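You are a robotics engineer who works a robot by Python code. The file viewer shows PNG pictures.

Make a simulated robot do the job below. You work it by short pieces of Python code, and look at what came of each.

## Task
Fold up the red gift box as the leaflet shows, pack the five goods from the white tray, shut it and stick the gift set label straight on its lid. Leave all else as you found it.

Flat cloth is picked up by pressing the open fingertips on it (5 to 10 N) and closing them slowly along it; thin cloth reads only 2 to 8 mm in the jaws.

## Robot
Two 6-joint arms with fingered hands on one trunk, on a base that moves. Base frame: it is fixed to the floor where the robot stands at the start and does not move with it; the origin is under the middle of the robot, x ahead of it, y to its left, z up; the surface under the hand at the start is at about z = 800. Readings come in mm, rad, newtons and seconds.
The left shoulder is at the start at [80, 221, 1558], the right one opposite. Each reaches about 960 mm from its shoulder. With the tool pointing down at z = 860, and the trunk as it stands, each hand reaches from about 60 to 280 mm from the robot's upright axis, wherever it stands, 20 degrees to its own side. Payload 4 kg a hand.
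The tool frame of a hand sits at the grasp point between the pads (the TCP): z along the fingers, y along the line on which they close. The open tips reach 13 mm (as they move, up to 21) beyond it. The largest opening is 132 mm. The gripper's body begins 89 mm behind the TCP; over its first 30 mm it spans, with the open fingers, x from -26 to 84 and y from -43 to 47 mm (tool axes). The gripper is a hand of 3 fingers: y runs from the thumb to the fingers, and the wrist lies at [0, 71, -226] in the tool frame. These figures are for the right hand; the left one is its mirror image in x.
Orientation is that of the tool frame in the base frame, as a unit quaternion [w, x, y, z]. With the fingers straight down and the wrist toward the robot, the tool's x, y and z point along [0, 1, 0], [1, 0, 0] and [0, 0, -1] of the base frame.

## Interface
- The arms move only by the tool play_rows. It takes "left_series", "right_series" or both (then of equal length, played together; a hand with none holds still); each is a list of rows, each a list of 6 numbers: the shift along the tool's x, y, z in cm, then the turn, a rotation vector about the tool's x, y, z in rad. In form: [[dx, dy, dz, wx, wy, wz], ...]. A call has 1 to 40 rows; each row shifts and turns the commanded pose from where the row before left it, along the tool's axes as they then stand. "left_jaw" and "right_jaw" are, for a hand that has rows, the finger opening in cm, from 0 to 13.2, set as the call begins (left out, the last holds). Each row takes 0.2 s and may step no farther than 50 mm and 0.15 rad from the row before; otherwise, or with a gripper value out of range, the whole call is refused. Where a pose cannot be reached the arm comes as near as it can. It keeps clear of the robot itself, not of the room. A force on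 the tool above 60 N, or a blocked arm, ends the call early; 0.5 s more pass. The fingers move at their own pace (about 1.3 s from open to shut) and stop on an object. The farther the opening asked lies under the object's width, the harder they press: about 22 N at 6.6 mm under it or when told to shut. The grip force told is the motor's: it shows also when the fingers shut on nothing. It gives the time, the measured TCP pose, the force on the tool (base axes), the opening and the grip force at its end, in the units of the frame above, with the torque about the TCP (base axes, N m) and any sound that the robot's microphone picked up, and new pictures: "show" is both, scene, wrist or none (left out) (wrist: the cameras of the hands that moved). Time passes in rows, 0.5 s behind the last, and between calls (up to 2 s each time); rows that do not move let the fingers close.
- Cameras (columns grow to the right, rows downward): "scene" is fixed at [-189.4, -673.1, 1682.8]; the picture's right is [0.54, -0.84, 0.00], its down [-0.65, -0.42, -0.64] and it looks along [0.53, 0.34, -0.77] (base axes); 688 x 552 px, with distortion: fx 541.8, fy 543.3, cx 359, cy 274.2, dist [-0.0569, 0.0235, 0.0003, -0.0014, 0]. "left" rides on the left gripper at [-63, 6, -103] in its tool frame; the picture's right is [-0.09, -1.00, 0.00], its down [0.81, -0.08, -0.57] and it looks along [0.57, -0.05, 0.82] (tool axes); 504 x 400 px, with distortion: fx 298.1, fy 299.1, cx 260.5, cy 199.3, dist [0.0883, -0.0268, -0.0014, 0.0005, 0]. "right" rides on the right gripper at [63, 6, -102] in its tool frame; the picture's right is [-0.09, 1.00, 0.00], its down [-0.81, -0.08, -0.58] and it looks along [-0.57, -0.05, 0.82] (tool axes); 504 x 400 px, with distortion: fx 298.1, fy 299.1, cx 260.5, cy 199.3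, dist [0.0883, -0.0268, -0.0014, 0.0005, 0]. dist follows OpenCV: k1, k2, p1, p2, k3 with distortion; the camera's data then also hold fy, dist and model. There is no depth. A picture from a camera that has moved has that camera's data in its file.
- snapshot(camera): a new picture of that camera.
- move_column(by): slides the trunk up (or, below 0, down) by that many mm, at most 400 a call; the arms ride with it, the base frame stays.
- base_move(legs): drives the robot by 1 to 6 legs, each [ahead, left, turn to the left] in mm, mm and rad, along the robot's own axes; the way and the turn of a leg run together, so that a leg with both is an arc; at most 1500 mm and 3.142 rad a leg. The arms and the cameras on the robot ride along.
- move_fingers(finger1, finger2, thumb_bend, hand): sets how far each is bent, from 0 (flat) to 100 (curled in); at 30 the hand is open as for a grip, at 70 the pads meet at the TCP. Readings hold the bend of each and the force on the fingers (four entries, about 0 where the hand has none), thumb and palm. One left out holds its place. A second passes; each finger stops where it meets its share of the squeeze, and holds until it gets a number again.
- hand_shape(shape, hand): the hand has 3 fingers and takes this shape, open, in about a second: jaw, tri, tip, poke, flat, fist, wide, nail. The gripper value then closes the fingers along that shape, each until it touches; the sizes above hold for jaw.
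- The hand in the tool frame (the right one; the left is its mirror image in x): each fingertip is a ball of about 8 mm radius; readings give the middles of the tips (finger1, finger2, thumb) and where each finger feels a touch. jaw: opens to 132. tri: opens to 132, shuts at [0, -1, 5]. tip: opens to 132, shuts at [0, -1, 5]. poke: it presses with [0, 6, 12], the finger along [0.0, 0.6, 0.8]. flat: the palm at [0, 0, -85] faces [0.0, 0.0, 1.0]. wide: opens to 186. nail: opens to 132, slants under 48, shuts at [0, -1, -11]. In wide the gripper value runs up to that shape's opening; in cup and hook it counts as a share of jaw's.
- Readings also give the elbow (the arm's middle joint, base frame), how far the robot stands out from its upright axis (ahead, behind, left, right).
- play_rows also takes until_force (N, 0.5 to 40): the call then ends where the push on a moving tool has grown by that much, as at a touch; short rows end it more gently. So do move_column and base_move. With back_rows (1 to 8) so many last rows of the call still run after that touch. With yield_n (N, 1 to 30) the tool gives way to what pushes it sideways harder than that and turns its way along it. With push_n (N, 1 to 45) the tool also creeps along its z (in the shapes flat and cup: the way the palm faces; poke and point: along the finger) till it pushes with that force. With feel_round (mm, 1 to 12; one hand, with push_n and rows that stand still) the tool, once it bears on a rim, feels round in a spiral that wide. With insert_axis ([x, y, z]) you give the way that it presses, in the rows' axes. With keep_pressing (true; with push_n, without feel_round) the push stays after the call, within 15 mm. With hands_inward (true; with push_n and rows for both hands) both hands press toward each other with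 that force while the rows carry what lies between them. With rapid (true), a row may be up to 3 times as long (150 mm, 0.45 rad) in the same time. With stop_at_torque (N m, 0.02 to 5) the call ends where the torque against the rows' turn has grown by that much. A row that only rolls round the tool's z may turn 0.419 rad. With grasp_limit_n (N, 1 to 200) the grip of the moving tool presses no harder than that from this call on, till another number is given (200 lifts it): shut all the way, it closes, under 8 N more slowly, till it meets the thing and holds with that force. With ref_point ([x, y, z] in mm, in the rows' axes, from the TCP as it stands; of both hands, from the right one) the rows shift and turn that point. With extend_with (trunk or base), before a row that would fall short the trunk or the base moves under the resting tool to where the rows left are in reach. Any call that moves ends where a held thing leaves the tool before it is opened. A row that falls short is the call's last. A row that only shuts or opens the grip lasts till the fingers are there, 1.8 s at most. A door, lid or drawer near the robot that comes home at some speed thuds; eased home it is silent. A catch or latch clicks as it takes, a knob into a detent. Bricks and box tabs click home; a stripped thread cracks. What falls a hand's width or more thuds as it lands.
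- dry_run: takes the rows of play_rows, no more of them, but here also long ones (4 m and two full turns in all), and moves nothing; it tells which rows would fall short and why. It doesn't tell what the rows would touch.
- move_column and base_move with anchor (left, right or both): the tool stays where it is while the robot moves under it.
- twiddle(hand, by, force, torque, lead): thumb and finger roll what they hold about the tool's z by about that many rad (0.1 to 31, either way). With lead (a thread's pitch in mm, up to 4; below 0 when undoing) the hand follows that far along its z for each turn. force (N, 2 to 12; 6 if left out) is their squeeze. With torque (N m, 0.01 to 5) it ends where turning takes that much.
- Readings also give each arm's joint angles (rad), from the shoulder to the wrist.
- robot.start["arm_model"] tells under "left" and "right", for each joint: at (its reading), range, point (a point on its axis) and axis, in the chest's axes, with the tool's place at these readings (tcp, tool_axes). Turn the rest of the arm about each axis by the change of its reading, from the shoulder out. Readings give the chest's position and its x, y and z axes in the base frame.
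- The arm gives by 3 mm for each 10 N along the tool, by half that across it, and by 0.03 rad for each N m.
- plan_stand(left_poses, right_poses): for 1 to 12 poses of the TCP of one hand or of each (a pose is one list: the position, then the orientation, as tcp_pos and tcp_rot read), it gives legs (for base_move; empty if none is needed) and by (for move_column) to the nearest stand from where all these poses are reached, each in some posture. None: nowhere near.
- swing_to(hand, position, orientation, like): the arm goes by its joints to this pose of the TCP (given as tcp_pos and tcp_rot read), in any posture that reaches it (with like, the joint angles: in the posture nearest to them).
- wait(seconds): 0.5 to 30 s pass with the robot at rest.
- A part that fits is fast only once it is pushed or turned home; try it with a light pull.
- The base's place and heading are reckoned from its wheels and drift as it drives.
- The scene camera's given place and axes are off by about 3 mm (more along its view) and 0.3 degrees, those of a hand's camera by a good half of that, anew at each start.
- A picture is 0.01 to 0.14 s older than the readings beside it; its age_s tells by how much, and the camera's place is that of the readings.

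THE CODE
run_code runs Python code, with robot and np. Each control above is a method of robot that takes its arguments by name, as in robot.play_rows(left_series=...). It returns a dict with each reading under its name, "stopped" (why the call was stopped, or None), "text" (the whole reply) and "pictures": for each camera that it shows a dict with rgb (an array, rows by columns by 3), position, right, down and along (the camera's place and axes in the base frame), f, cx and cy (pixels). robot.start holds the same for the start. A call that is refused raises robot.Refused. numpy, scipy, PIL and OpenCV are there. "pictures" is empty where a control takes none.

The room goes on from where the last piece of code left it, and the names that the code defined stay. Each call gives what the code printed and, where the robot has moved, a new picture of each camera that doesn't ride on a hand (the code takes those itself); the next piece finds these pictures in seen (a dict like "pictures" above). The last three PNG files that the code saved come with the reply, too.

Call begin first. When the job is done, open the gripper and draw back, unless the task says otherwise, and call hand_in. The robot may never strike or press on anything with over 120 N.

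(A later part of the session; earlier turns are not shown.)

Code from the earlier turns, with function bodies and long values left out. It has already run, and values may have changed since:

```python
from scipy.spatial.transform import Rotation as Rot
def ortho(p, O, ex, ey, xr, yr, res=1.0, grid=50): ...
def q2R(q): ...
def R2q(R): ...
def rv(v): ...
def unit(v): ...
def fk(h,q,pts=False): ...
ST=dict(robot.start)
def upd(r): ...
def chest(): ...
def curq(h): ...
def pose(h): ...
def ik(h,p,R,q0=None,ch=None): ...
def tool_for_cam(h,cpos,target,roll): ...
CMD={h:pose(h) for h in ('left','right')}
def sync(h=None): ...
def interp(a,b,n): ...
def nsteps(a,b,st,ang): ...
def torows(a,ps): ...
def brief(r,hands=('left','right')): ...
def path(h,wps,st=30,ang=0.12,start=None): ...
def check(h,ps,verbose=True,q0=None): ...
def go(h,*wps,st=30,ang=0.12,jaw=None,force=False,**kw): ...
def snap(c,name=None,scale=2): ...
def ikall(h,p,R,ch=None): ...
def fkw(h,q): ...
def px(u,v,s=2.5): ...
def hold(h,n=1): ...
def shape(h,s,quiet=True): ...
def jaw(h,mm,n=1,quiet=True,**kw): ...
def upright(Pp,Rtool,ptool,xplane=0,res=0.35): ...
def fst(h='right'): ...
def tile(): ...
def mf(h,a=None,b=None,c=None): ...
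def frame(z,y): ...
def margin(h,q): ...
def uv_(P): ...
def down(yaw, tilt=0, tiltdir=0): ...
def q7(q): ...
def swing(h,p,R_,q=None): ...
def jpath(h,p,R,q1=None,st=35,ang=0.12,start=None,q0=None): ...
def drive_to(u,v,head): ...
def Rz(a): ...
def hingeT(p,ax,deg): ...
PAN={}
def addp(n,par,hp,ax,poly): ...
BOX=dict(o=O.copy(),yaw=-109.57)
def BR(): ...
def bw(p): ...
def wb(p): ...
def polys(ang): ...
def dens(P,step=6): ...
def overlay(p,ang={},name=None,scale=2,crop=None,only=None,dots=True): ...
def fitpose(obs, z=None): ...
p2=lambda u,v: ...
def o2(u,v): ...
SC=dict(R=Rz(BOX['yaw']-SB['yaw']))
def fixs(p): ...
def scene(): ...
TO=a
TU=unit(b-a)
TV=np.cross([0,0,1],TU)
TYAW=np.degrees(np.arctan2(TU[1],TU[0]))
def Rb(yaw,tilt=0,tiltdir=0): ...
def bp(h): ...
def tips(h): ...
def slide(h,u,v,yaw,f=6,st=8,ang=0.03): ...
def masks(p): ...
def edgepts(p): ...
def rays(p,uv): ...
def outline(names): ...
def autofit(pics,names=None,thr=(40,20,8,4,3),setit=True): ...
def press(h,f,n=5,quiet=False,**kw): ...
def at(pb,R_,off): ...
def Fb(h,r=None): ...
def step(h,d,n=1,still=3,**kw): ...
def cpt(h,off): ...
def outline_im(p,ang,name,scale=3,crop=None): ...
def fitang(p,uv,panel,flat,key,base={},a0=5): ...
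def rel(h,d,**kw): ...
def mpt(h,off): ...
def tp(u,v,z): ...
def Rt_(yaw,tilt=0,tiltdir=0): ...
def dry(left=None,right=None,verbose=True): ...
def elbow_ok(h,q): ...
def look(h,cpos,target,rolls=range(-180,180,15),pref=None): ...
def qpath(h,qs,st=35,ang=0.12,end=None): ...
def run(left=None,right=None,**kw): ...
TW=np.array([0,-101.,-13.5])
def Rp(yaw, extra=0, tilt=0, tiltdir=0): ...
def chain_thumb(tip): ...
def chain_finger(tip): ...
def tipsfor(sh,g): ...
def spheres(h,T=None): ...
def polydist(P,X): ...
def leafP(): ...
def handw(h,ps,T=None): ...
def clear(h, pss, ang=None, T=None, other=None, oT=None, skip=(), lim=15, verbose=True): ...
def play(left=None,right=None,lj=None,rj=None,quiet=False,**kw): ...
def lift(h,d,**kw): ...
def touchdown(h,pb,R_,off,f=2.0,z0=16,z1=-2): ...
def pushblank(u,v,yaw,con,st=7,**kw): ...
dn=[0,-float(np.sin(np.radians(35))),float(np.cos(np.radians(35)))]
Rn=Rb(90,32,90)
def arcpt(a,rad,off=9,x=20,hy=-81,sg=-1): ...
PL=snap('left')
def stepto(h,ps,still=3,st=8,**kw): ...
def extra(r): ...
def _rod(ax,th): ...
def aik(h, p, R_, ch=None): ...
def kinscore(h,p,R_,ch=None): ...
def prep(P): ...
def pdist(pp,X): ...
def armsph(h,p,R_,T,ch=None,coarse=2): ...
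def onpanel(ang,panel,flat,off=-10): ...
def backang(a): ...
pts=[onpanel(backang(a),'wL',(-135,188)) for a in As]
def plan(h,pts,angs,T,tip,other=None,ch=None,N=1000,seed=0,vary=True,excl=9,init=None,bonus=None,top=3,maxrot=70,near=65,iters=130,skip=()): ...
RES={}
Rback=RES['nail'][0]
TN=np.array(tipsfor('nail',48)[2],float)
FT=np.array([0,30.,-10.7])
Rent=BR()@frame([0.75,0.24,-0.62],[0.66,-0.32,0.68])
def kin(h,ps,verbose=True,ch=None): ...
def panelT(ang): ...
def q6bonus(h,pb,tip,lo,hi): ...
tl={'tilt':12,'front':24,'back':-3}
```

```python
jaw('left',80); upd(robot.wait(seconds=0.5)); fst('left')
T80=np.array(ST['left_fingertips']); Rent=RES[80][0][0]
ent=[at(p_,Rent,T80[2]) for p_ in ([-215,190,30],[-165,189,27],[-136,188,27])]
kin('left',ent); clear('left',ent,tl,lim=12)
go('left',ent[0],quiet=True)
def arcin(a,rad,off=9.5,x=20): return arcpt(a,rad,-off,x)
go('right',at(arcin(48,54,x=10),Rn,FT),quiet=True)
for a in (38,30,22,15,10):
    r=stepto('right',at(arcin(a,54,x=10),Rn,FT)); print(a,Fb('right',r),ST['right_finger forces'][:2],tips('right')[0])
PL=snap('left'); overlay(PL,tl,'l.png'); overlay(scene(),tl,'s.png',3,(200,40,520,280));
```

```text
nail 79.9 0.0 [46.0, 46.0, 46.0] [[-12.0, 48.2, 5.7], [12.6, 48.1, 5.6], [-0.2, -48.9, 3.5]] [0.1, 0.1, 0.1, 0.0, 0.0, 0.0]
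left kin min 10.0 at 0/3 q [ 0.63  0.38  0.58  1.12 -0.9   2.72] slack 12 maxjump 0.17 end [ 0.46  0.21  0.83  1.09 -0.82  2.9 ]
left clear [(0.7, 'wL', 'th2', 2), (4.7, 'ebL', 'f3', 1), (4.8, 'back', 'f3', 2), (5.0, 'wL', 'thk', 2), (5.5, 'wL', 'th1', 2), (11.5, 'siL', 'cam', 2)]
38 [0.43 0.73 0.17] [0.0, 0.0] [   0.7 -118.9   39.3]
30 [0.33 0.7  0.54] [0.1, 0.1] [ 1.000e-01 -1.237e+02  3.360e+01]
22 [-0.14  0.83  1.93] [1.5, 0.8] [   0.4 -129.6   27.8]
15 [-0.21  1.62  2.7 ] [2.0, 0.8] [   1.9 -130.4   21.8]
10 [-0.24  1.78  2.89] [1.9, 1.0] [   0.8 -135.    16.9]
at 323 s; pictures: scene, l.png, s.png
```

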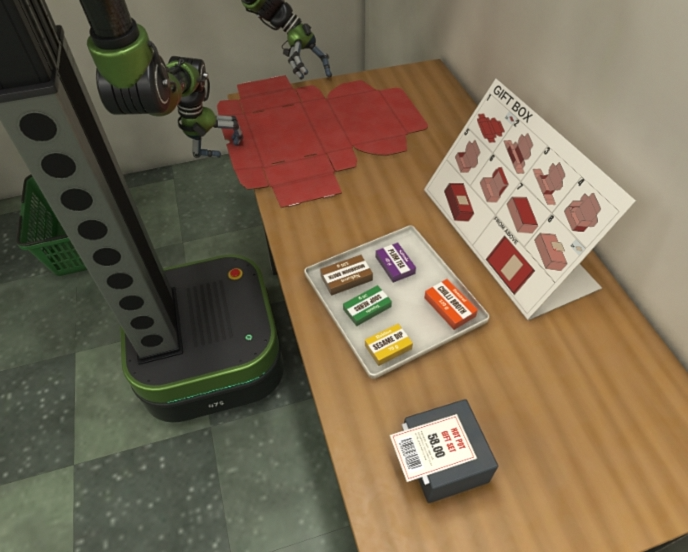

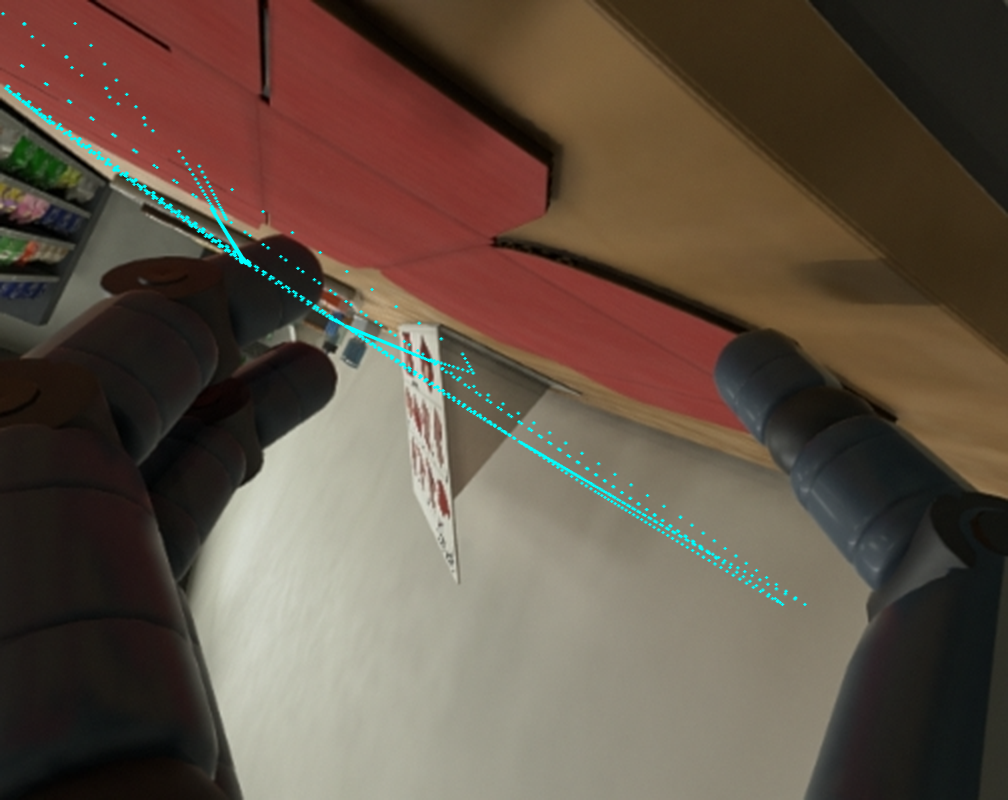

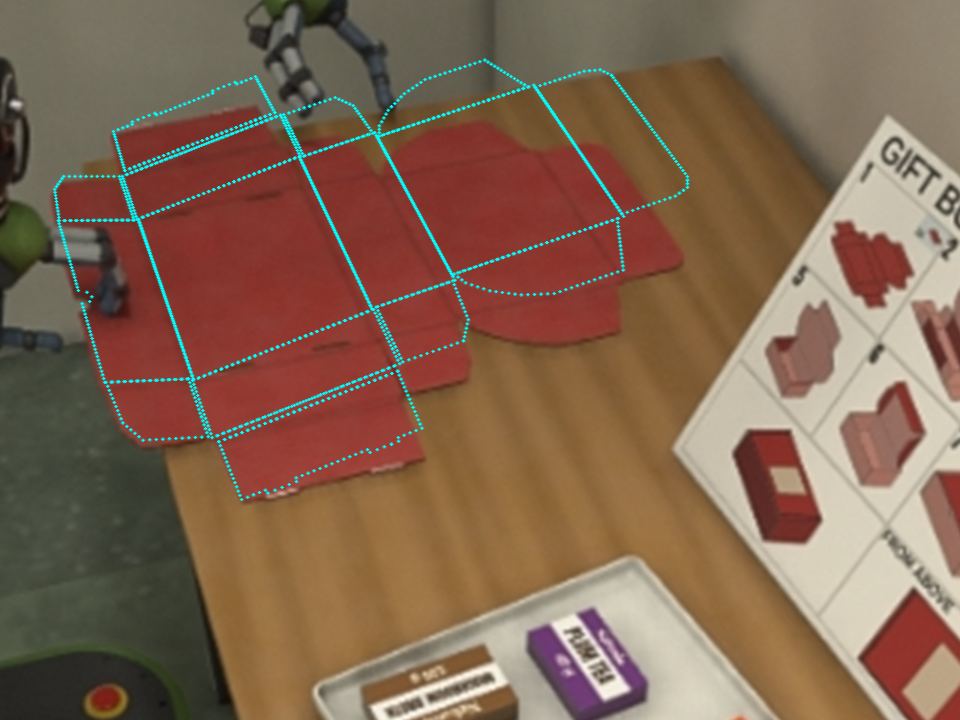

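```python
go('right',at(arcin(30,54,x=10),Rn,FT),at(arcin(55,54,x=10)+np.array([0,0,25]),Rn,FT),st=10,quiet=True)
lift('right',[40,30,50]); 
go('left',at([-300,150,110],Rent,T80[2]),quiet=True)
shape('right','wide')
FLAT=[n for n in PAN if n not in ('front','efL','efR')]
Sx=scene(); autofit([Sx],names=FLAT)
pr=jpath('right',*at([220,97,50],Rp(-15),TW)); clear('right',pr,{'front':30}); run(right=pr,quiet=True)
PR=snap('right'); autofit([PR],names=FLAT)
touchdown('right',[218,95],Rp(-15),TW)
r=pushblank(128,BOX and uv_(BOX['o'])[1],BOX['yaw'],dict(right=(207,86)),push_n=2.5,insert_axis=dn)
PR=snap('right'); Sx=scene(); autofit([PR,Sx],names=FLAT); overlay(Sx,{'front':30},'s.png',3,(180,40,500,280));
```

```text
fit [ 715.   177.5 -126.7] inl 459 / 500 med 1.2 uv [239. 116.] rel yaw 1.3
right jpath n 16 q [-1.08 -0.17  1.7   0.12 -1.6   1.06] -> [-0.24  0.08  1.41  0.08 -1.46  2.03] zmin 898
right clear [(8.2, 'front', 'th2', 1)]
fit [ 710.7  179.3 -126.2] inl 297 / 328 med 0.5 uv [240. 111.] rel yaw 1.8
t=334.6 stop=stopped in row 8 (right hand): the force on the tool changed by as much as was asked; the commanded pose now lies on the row's line, as far along as the tool got
 r p=[ 589.7 -110.5  857.3] dcmd=[ 1.8 -1.2 10.4] dang=0.014 F=[-0.1, 0.0, 0.1] gap=185.6 ff=[0.0, 0.0, 0.0, 0.1, 0.7, 0.0]
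  right_touch: [None, None, [0.2, -107.6, -7.5]]
  right joints allow a turn about the tool's z of: [0.698, -1.745]
  stopped in row 8 (right hand): the force on the tool changed by as much as was asked; the commanded pose now lies on the row's line, as far along as the tool got
right clear [(0.1, 'table', 'th2', 0)]
t=339.6 stop=None
 r p=[654.5  -6.2 854.4] dcmd=[-2.   0.9 -2.9] dang=0.000 F=[-0.5, -1.8, 1.6] gap=185.8 ff=[0.0, 0.0, 0.0, 0.0, 2.5, 0.1]
  right_touch: [None, None, [-0.1, -111.2, -12.1]]
  right joints allow a turn about the tool's z of: [0.524, -1.222]
fit [ 776.6  271.9 -125.7] inl 556 / 614 med 1.0 uv [126. 106.] rel yaw 2.3
at 340 s; pictures: scene, s.png
```

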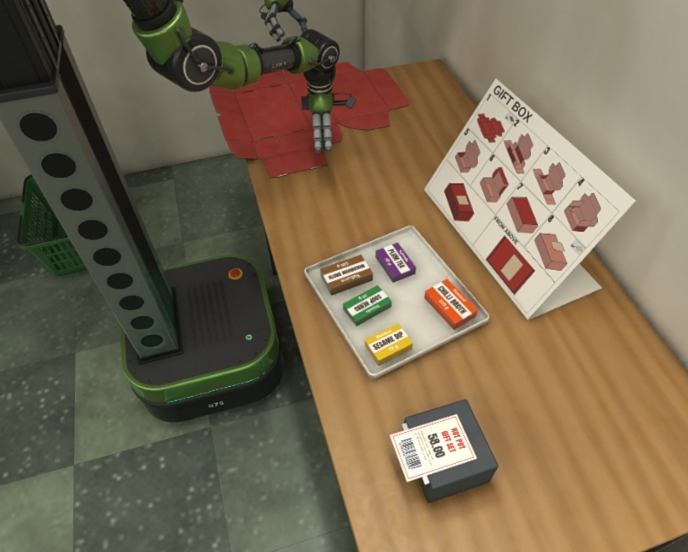

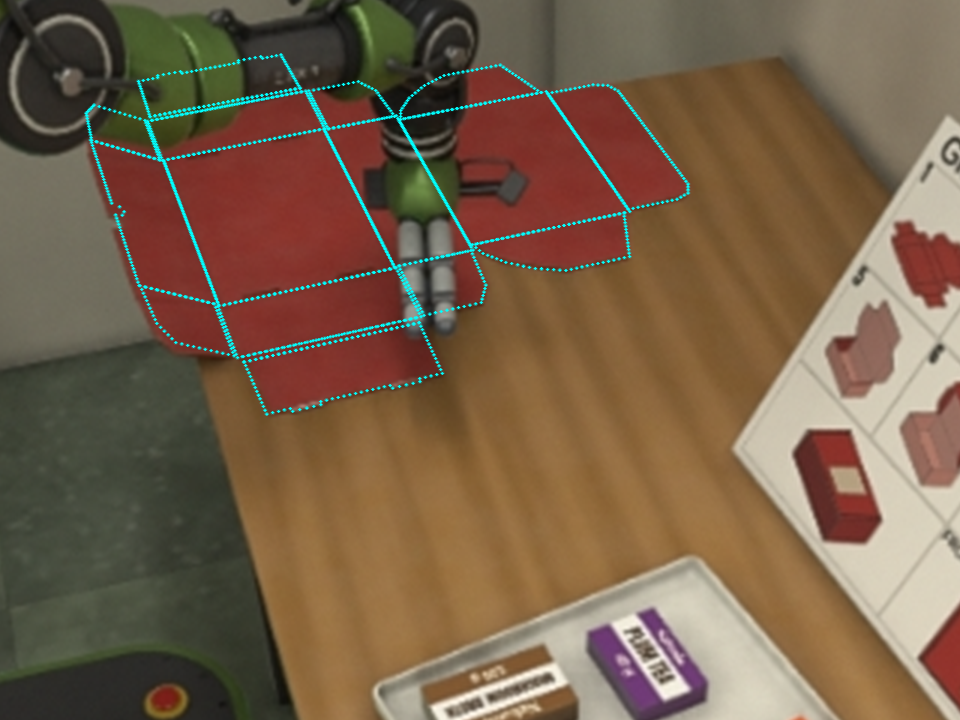

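```python
lift('right',[8,8,130])
go('right',(bw([200,20,230]),Rb(0,10,150)),quiet=True)
PR=snap('right'); autofit([PR],names=FLAT); overlay(PR,{'front':22},'r0.png'); b0=dict(BOX)
r=upd(robot.base_move(legs=[[0,135,0]])); sync(); print(ST['robot x, y, heading'],r['stopped'])
def rebase(b0,b1):
    global TO,TU,TV,TYAW
    Rm=Rz(b1['yaw']-b0['yaw']); t=b1['o']-Rm@b0['o']
    TO=Rm@TO+t; TU=Rm@TU; TV=Rm@TV; TYAW+=b1['yaw']-b0['yaw']; SC['R']=Rm@SC['R']; SC['t']=Rm@SC['t']+t
    print('rebase',(b1['o']-b0['o']).round(1),round(b1['yaw']-b0['yaw'],2),'robot',uv_(np.r_[ST['robot x, y, heading'][:2],0]))
PR=snap('right'); autofit([PR],names=FLAT); overlay(PR,{'front':22},'r.png'); overlay(snap('left'),{'front':22},'l.png');
```

```text
fit [ 776.4  274.2 -125.3] inl 408 / 445 med 0.8 uv [125. 105.] rel yaw 2.7
[433.4, 430.9, -0.668] None
fit [ 704.3  359.4 -102.1] inl 43 / 188 med 7.3 uv [102.  -5.] rel yaw 25.9
at 345 s; pictures: scene, r0.png, r.png, l.png
```

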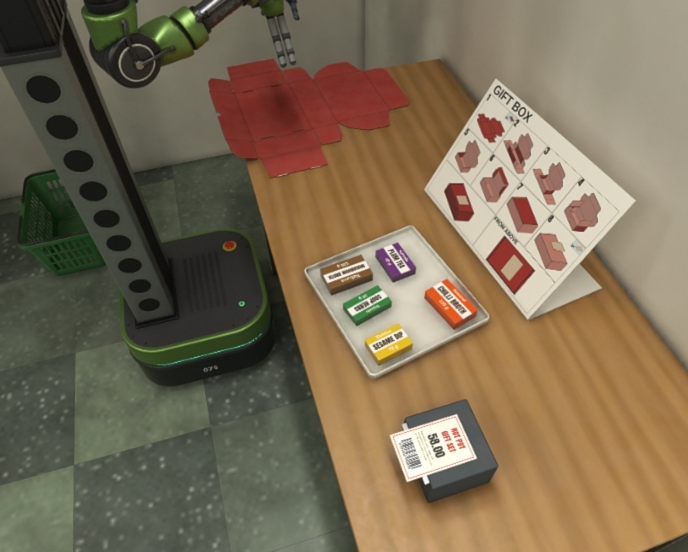

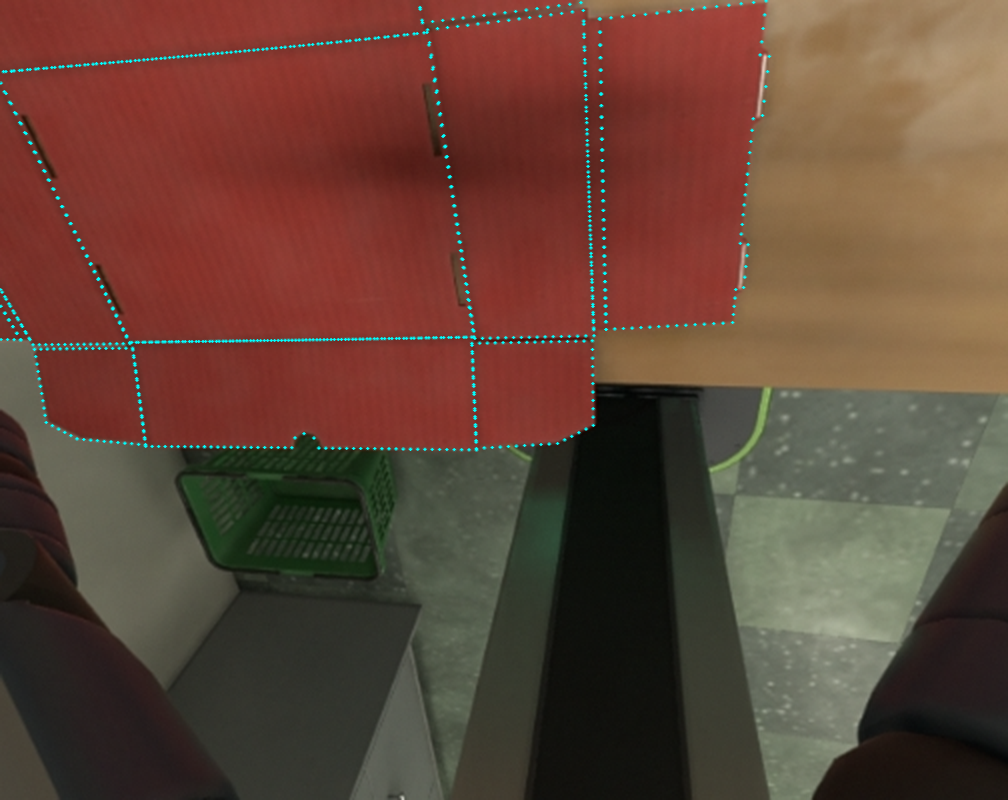

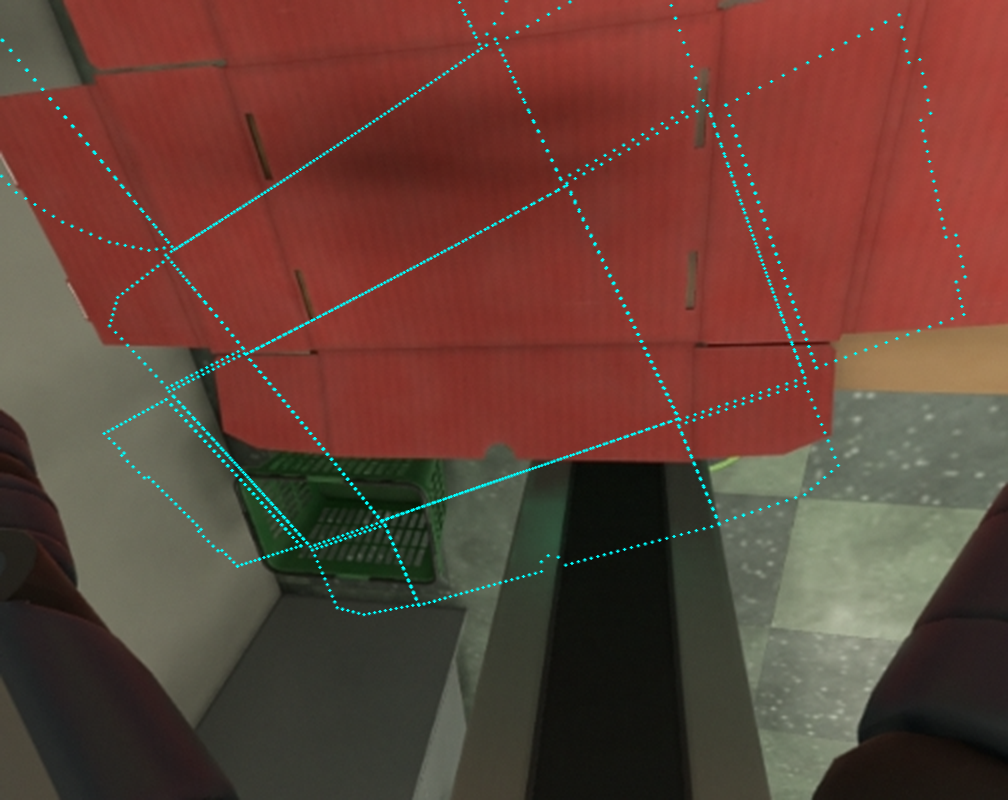

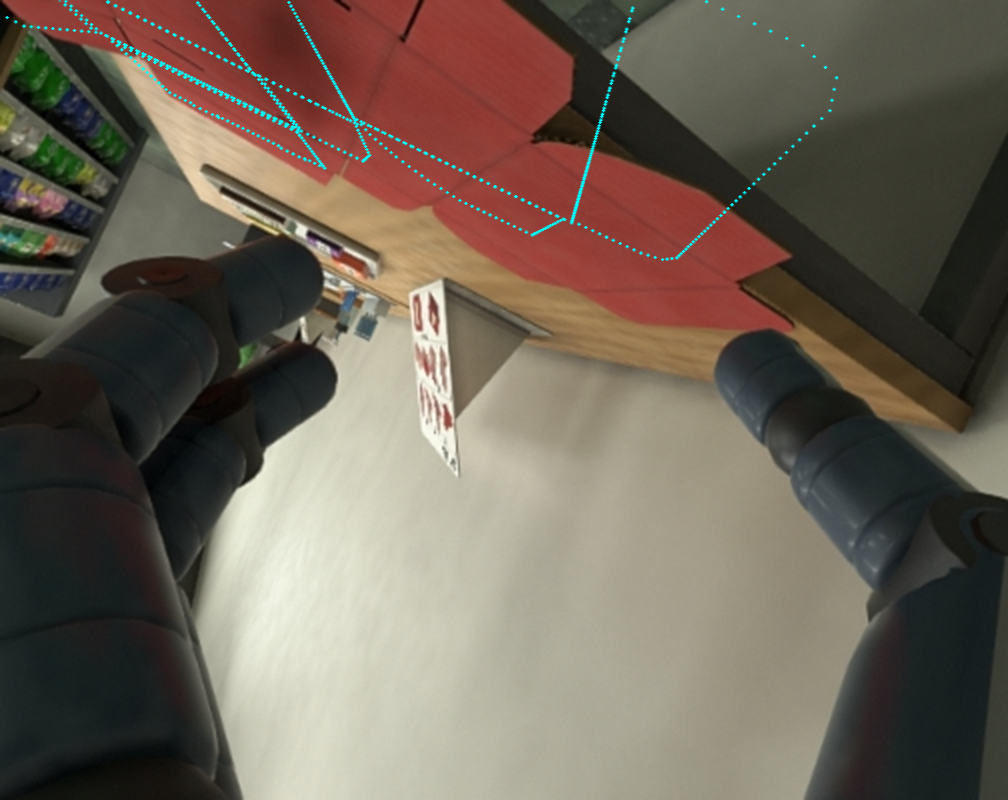

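```python
BOX.update(b0)
fitpose([(PR,p2(704,69),(119,61,0)),(PR,p2(700,147),(119,27,0)),(PR,p2(692,252),(119,-27,0)),(PR,p2(690,309),(119,-61,0)),(PR,p2(251,113),(-119,61,0)),(PR,p2(268,179),(-119,27,0)),(PR,p2(299,270),(-119,-27,0))])
rebase(b0,dict(BOX))
PL=snap('left'); overlay(PR,{'front':22},'r.png'); overlay(PL,{'front':22},'l.png');
# plan: hook under the overhanging wing, then the arc
def backang(a,k=1): return {'front':22,'back':a,'lid':7*k,'wL':9*k}
oth=armsph('right',bw([15,-20,13]),Rb(0,15,90),tipsfor('jaw',100))
As=[0,15,35,60,90,120]
P_=[onpanel(backang(a,min(1,a/15)),'wL',(-142,200)) for a in As]; print(np.round(P_))
for g,sh_ in ((48,'nail'),(80,'jaw')):
    T=tipsfor(sh_,g); RES[g]=plan('left',P_,[backang(a,min(1,a/15)) for a in As],T,T[2],oth,N=150,init=Rback[0],top=3,iters=180,maxrot=90)
```

```text
{'o': array([775.591356  , 271.64621212, 802.        ]), 'yaw': np.float64(-125.29592660805638)} [ 0.4 -1.1 -0.2 -0.2  0.6  0.8 -0.1  1.2 -1.4 -0.5  0.7  0.2 -0.3  0.8]
rebase [-0.9 -2.5  0. ] 0.02 robot [ 210. -263.]
[[-142.  200.  -10.]
 [-143.  196.   31.]
 [-143.  179.   68.]
 [-143.  141.  103.]
 [-143.   81.  119.]
 [-143.   21.  103.]]
score 2.4 {'kin': 29.9, 'table': 13.5, 'leaf': 514.0, 'box': 1.4, 'other': 97.0} z [ 0.64  0.47 -0.61] [ 0.98  0.07 -0.2 ] y [ 0.76 -0.3   0.57] [ 0.21 -0.14  0.97] thumb [ 0.98  0.17 -0.11] [ 0.89 -0.04  0.46]
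score 0.7 {'kin': 19.5, 'table': 13.7, 'leaf': 531.4, 'box': -0.0, 'other': 96.6} z [ 0.79  0.27 -0.54] [ 0.99 -0.11  0.04] y [ 0.59 -0.56  0.58] [-0.09 -0.47  0.88] thumb [ 0.99 -0.14 -0.05] [ 0.71 -0.39  0.59]
score -0.2 {'kin': 18.5, 'table': 17.8, 'leaf': 528.7, 'box': -1.2, 'other': 98.3} z [ 0.75  0.05 -0.66] [ 0.96 -0.22 -0.15] y [ 0.58 -0.53  0.61] [ 0.02 -0.48  0.88] thumb [ 0.95 -0.3  -0.12] [ 0.76 -0.48  0.44]
score -5.1 {'kin': -5.4, 'table': 21.8, 'leaf': 547.4, 'box': -5.2, 'other': 100.6} z [ 0.9   0.24 -0.36] [ 0.85 -0.43 -0.29] y [ 0.39 -0.8   0.46] [-0.32 -0.88  0.35] thumb [ 0.97  0.05 -0.25] [ 0.76 -0.61 -0.21]
score -5.1 {'kin': -4.5, 'table': 15.9, 'leaf': 534.0, 'box': -6.2, 'other': 56.9} z [ 0.85  0.46 -0.27] [ 0.9   0.43 -0.07] y [ 0.53 -0.74  0.41] [ 0.44 -0.87  0.22] thumb [ 0.94  0.28 -0.17] [ 0.97  0.23 -0.02]
score -5.6 {'kin': 11.3, 'table': -0.4, 'leaf': 514.4, 'box': -5.8, 'other': 83.0} z [ 0.71  0.61 -0.35] [0.99 0.09 0.05] y [ 0.69 -0.68  0.24] [ 0.07 -0.96  0.28] thumb [ 0.85  0.44 -0.29] [ 0.99 -0.13  0.11]
at 345 s; pictures: r.png, l.png
```

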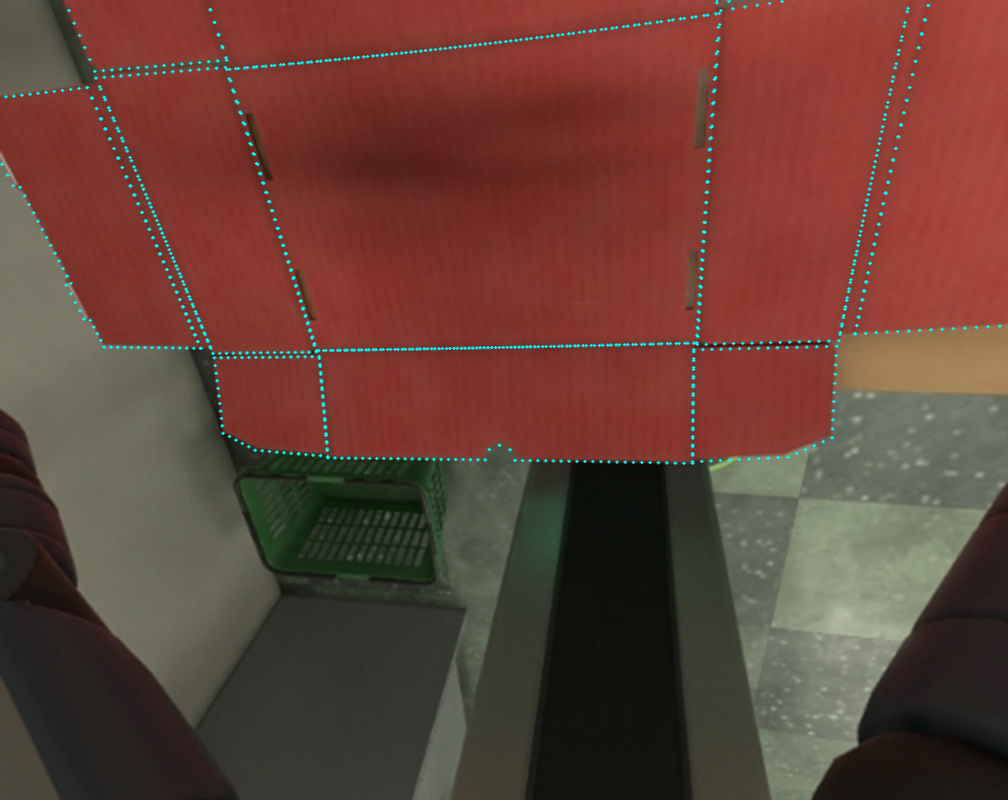

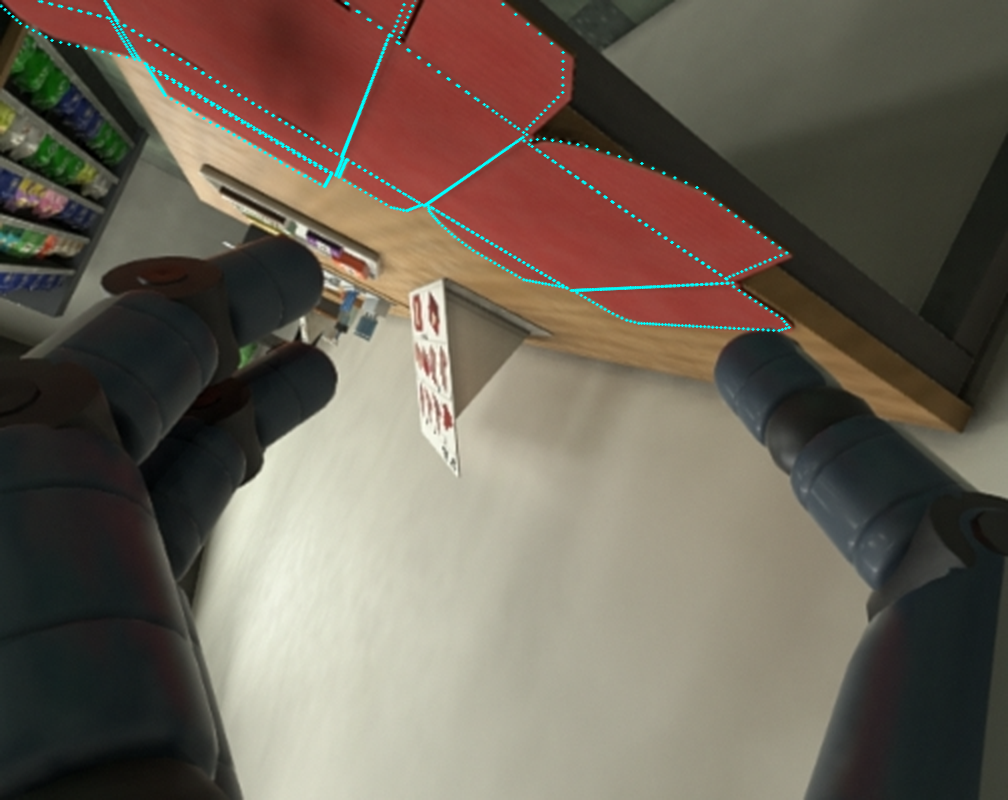

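```python
T48=np.array(tipsfor('nail',48),float)
As1=[0,15,35,50,65]; A1=[backang(a,min(1,a/15)) for a in As1]
P1_=[onpanel(a,'wL',(-150,212),-11) for a in A1]; print(np.round(P1_))
R1=plan('left',P1_,A1,T48,T48[2],oth,N=150,init=Rb(0,40,0),top=3,iters=180,maxrot=90)
As2=[28,55,80,100,122]; A2=[backang(a) for a in As2]
P2_=[onpanel(a,'wL',(-135,190)) for a in A2]; print(np.round(P2_))
R2=plan('left',P2_,A2,T48,T48[2],oth,N=150,init=Rback[1],top=3,iters=180,maxrot=90)
```

```text
[[-150.  212.  -11.]
 [-151.  207.   36.]
 [-151.  188.   77.]
 [-151.  164.  102.]
 [-151.  135.  120.]]
score 27.4 {'kin': 29.4, 'table': 27.6, 'leaf': 524.8, 'box': 25.1, 'other': 125.6} z [ 0.68  0.51 -0.53] [ 0.87  0.43 -0.24] y [ 0.64 -0.06  0.77] [ 0.43 -0.42  0.8 ] thumb [0.93 0.36 0.08] [0.95 0.06 0.32]
score 27.2 {'kin': 26.7, 'table': 29.3, 'leaf': 526.2, 'box': 27.3, 'other': 116.8} z [ 0.69  0.49 -0.53] [ 0.8   0.58 -0.13] y [ 0.62 -0.03  0.78] [ 0.45 -0.45  0.77] thumb [0.93 0.37 0.09] [0.91 0.17 0.39]
score 27.0 {'kin': 30.4, 'table': 27.5, 'leaf': 524.2, 'box': 25.3, 'other': 134.7} z [ 0.67  0.52 -0.53] [ 0.93  0.07 -0.35] y [ 0.64 -0.05  0.76] [ 0.34 -0.45  0.82] thumb [0.92 0.37 0.08] [ 0.94 -0.23  0.25]
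[[-136.  179.   49.]
 [-136.  146.   88.]
 [-136.  102.  107.]
 [-136.   64.  108.]
 [-136.   25.   94.]]
score 21.2 {'kin': 28.9, 'table': 45.8, 'leaf': 556.9, 'box': 18.5, 'other': 47.6} z [ 0.89  0.23 -0.4 ] [ 0.95  0.25 -0.17] y [ 0.33 -0.92  0.21] [ 0.26 -0.97  0.03] thumb [ 0.9  -0.41 -0.17] [ 0.9  -0.42 -0.11]
score 20.8 {'kin': 29.9, 'table': 43.4, 'leaf': 550.4, 'box': 18.4, 'other': 60.8} z [ 0.84  0.3  -0.45] [ 1.    0.06 -0.05] y [ 0.41 -0.89  0.17] [ 0.07 -0.98  0.16] thumb [ 0.91 -0.34 -0.23] [ 0.81 -0.58  0.07]
score 20.7 {'kin': 21.1, 'table': 44.0, 'leaf': 560.0, 'box': 18.4, 'other': 63.7} z [ 0.9   0.21 -0.38] [ 0.99 -0.01 -0.15] y [ 0.29 -0.94  0.19] [-0.02 -1.   -0.04] thumb [ 0.88 -0.44 -0.18] [ 0.75 -0.64 -0.14]
at 345 s; pictures: none, as the robot has not moved
```

```python
shape('right','jaw'); jaw('right',100); jaw('left',48)
go('right',(bw([-10,15,50]),Rb(0)),quiet=True)
go('right',(bw([-10,15,8]),None),st=4,until_force=3,quiet=True)
press('right',20,n=8,quiet=True); print(Fb('right'),tips('right'))
Rs1=R1[0]
pl=jpath('left',*at([-290,200,120],Rs1[0],T48[2])); clear('left',pl,{'front':22}); print([wb(x[0]).round().tolist() for x in pl[::4]])
dry(pl)
```

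```text
t=353.3 stop=stopped in row 11 (right hand): the force on the tool changed by as much as was asked; the commanded pose now lies on the row's line, as far along as the tool got
 r p=[793.8 268.7 816.5] dcmd=[ 0.2 -2.4  6.5] dang=0.004 F=[-0.1, 0.1, 0.8] gap=99.7 ff=[0.1, 0.1, 0.0, 0.0, 0.0, 0.1]
  right joints allow a turn about the tool's z of: [0.698, -5.411]
  stopped in row 11 (right hand): the force on the tool changed by as much as was asked; the commanded pose now lies on the row's line, as far along as the tool got
[ 1.5  -2.12 22.  ] [[ 49.5  27.3  10.1]
 [ 49.5   3.1  10.7]
 [-68.3  16.2   9.6]]
left jpath n 47 q [ 0.84  0.31  0.93  0.93 -1.23  2.9 ] -> [ 0.59  0.14  1.31  0.35 -1.14 -1.86] zmin 856
left clear []
[[-314.0, 125.0, 110.0], [-337.0, 113.0, 80.0], [-369.0, 113.0, 60.0], [-402.0, 127.0, 54.0], [-429.0, 152.0, 60.0], [-442.0, 183.0, 77.0], [-439.0, 215.0, 100.0], [-418.0, 242.0, 124.0], [-384.0, 257.0, 143.0], [-343.0, 259.0, 154.0], [-302.0, 246.0, 155.0], [-271.0, 220.0, 146.0]]
dry: every row is in reach
left fingertips at the last pose, as now bent (base frame): [[1067.0, 360.0, 967.0], [1089.0, 356.0, 976.0], [1106.0, 391.0, 922.0]]
at 356 s; pictures: scene
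```

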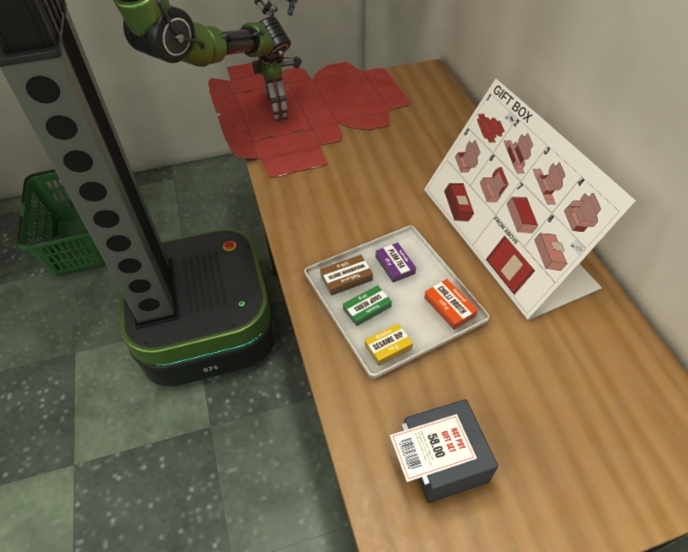

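```python
run(left=pl,quiet=True)
pl=path('left',[at([-205,205,-18],Rs1[0],T48[2]),at([-152,212,-16],Rs1[0],T48[2])],st=15); clear('left',pl,{'front':22}); kin('left',pl)
run(left=pl)
print(tips('left'))
overlay(snap('left'),{'front':22},'l.png');
```

```text
left clear [(7.8, 'wL', 'th2', 14)]
left kin min 17.1 at 10/15 q [ 0.4   0.27  0.67  0.44 -0.6  -1.89] slack 19 maxjump 0.10 end [ 0.26  0.23  0.74  0.35 -0.58 -1.69]
t=369.6 stop=None
 l p=[1023.2  246.8  804.1] dcmd=[ 0.1 -0.  -0.8] dang=0.006 F=[-0.2, -0.4, -0.3] gap=47.6 ff=[0.0, 0.1, 0.1, 0.1, 0.1, 0.0]
  right_still pressing with: 20
  right_touch: [[11.6, 62.1, 13.2], [-11.8, 62.8, 12.5], [-0.7, -63.1, 13.6]]
  left joints allow a turn about the tool's z of: [0.349, -0.698]
[[-105.3  197.9   27.6]
 [-113.8  219.3   37.2]
 [-152.   212.9  -16.5]]
at 370 s; pictures: scene, l.png
```

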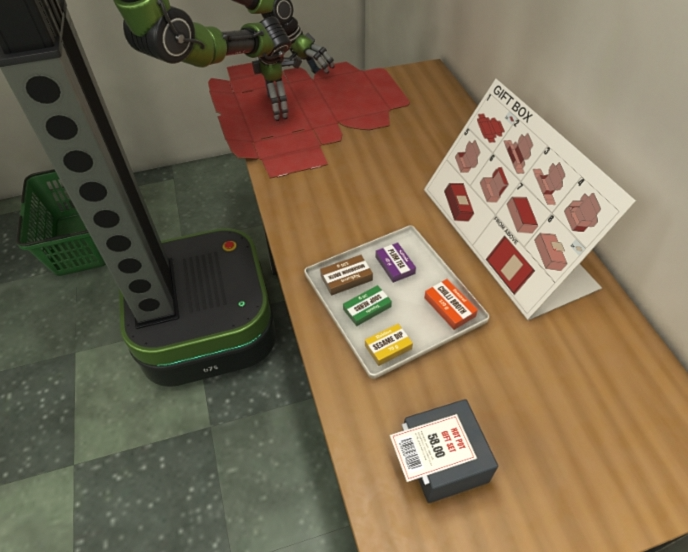

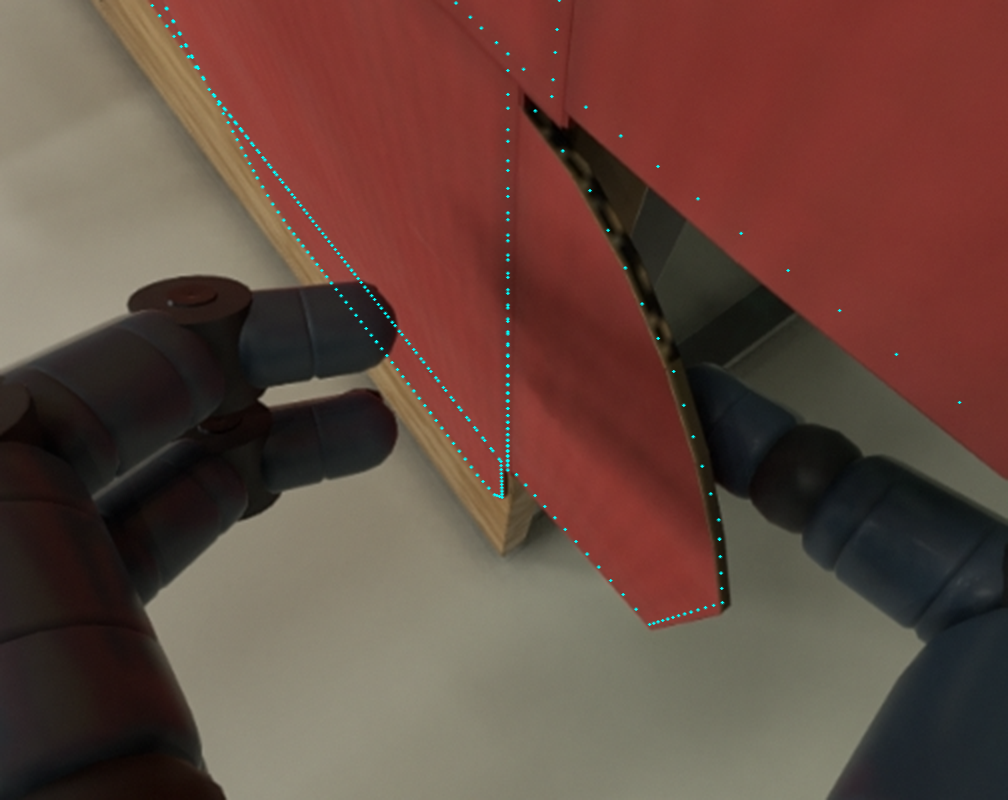

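```python
def slerpR(Rs,t):
    t=np.clip(t,0,1)*(len(Rs)-1); i=min(int(t),len(Rs)-2); return Rs[i]@rv(Rot.from_matrix(Rs[i].T@Rs[i+1]).as_rotvec()*(t-i))
def log(h,r,tag=''):
    o='left' if h=='right' else 'right'
    print(tag,'tip',tips(h)[2],'F',Fb(h,r),'ff',[ST[h+'_finger forces'][i] for i in (0,1,4,5)],'oF',Fb(o,r),[x for x in extra(r) if 'joints allow' not in str(x)],r['stopped'] or '')
for a,x,y in ((3,-150,212),(8,-148,210),(15,-142,205),(25,-138,200),(35,-138,200)):
    an=backang(a,min(1,a/20)); R_=slerpR(Rs1,np.interp(a,As1,np.linspace(0,1,5)))
    r=stepto('left',at(onpanel(an,'wL',(x,y)),R_,T48[2])); log('left',r,a)
    if r['stopped'] or np.linalg.norm(Fb('left',r))>12: break
overlay(snap('left'),an,'l.png'); overlay(snap('right'),an,'r.png'); overlay(scene(),an,'s.png',3,(180,0,500,240));
```

```text
3 tip [-149.2  214.7   -2.4] F [-0.65 -0.14 -1.  ] ff [0.0, 0.1, 0.7, 0.0] oF [ 1.24 -2.6  19.31] [] 
8 tip [-148.3  211.5   11.6] F [-1.17  1.19 -1.52] ff [0.0, 0.1, 2.0, 0.0] oF [ 1.28 -2.78 19.61] [] 
15 tip [-143.9  203.1   29. ] F [-1.74  1.8  -1.98] ff [0.1, 0.0, 3.0, 0.0] oF [ 0.88 -2.7  19.61] [] 
25 tip [-139.4  191.4   48.3] F [-2.37  2.69 -1.73] ff [0.0, 0.0, 3.6, 0.0] oF [ 1.35 -2.86 19.33] [] 
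35 tip [-139.9  180.5   67.8] F [-1.55  2.61 -2.18] ff [0.0, 0.0, 3.3, 0.0] oF [ 1.21 -2.55 19.21] []
at 377 s; pictures: scene, l.png, r.png, s.png
```

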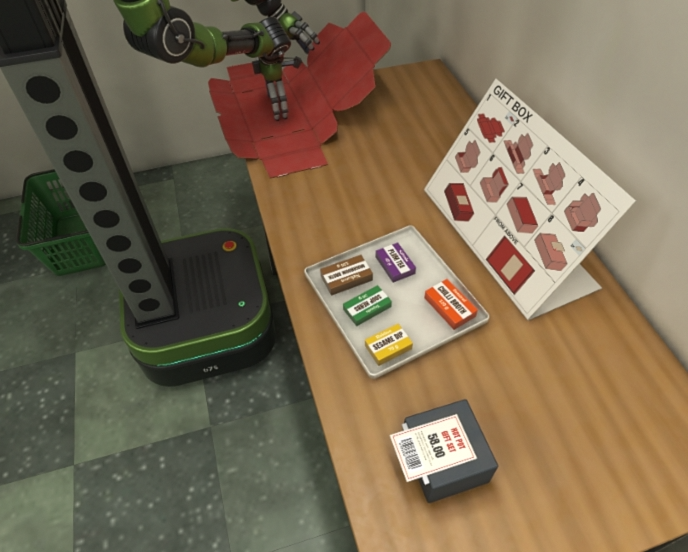

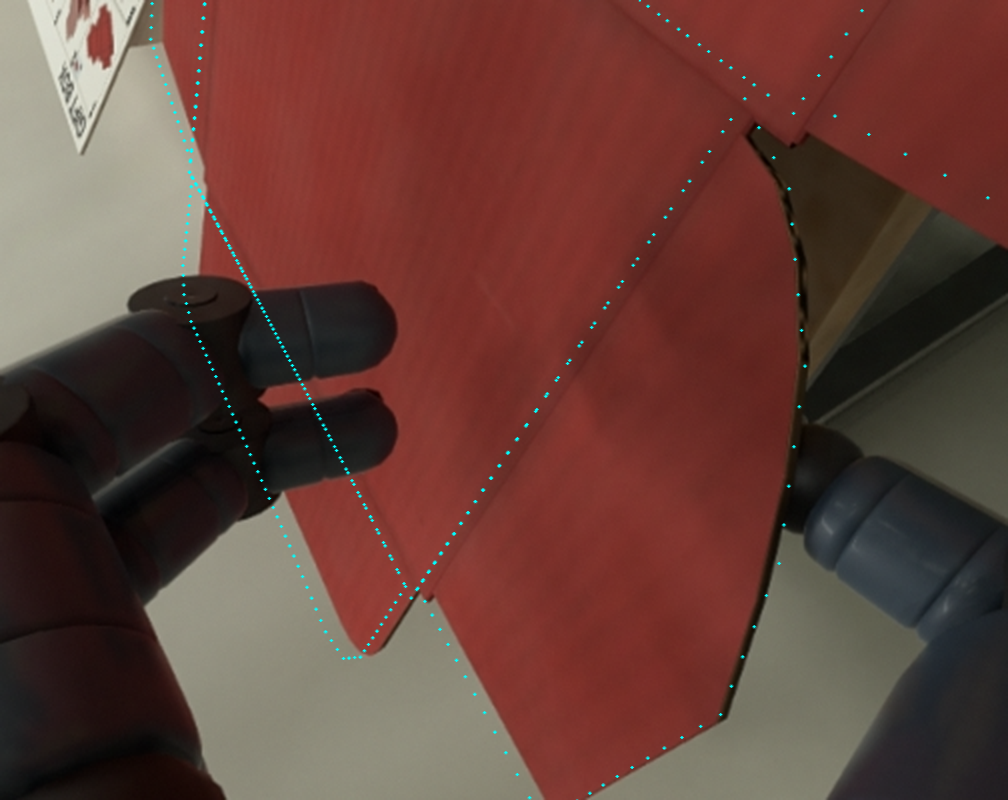

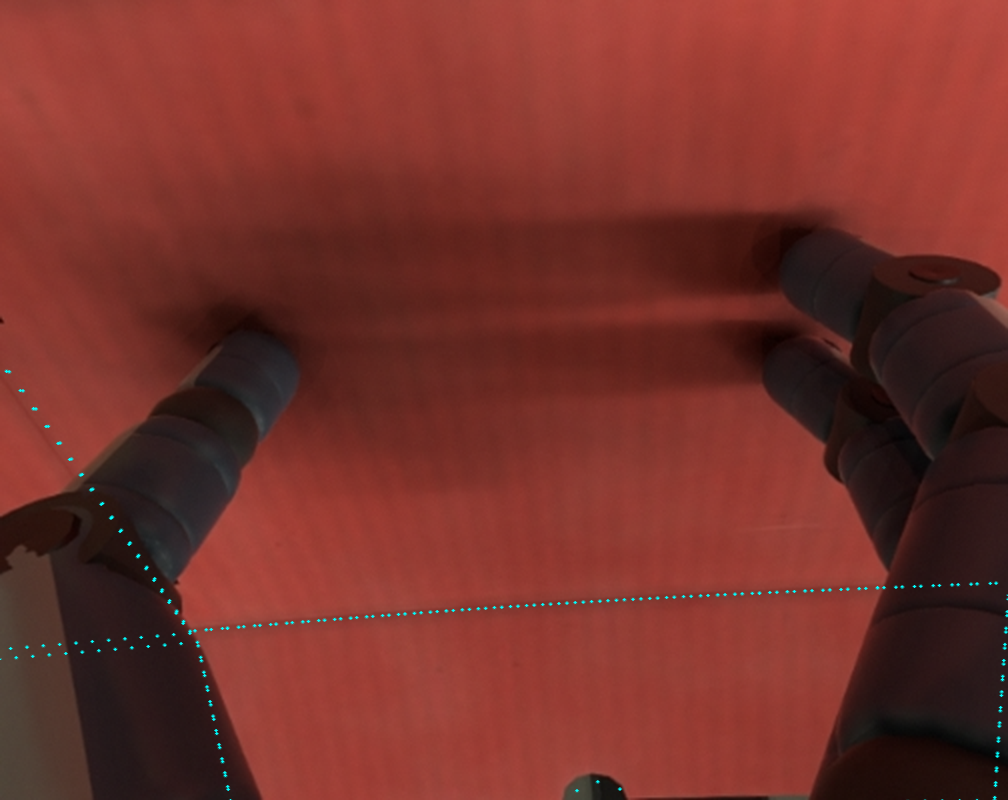

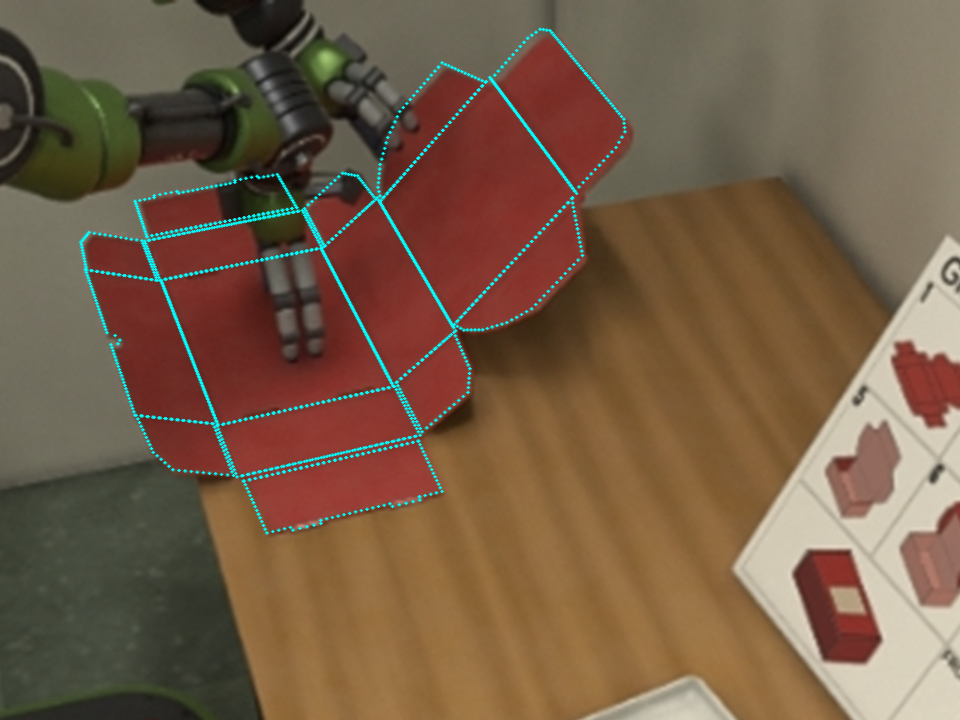

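```python
for a,x,y in ((45,-138,200),(56,-138,200),(66,-138,200),(50,-138,200),(35,-140,200),(22,-145,200)):
    an=backang(a,1); R_=slerpR(Rs1,np.interp(a,As1,np.linspace(0,1,5)))
    r=stepto('left',at(onpanel(an,'wL',(x,y)),R_,T48[2])); log('left',r,a)
    if r['stopped'] or np.linalg.norm(Fb('left',r))>12: break
an={'front':22,'back':33}
overlay(snap('left'),an,'l.png'); overlay(scene(),an,'s.png',3,(180,0,500,240));
```

```text
45 tip [-138.   166.9   82.9] F [-1.6   2.41 -1.92] ff [0.1, 0.0, 3.1, 0.1] oF [ 1.46 -2.44 19.49] [] 
56 tip [-137.1  151.7   96.9] F [-0.61  1.38 -2.24] ff [0.0, 0.0, 2.7, 0.0] oF [ 1.01 -2.36 19.29] [] 
66 tip [-138.4  130.9  108.9] F [-0.8   1.56 -2.14] ff [0.0, 0.0, 2.5, 0.0] oF [ 1.14 -2.32 19.08] [] 
50 tip [-138.3  159.3   90.2] F [-0.1   1.32 -0.43] ff [0.1, 0.0, 1.2, 0.1] oF [ 0.92 -2.41 19.13] [] 
35 tip [-140.1  180.    68.3] F [-0.07  0.54 -0.32] ff [0.1, 0.0, 0.4, 0.1] oF [ 0.66 -2.41 18.75] [] 
22 tip [-145.4  192.8   45.6] F [-0.14 -0.04 -0.28] ff [0.0, 0.0, 0.0, 0.1] oF [ 0.93 -1.75 19.04] []
at 386 s; pictures: scene, l.png, s.png
```

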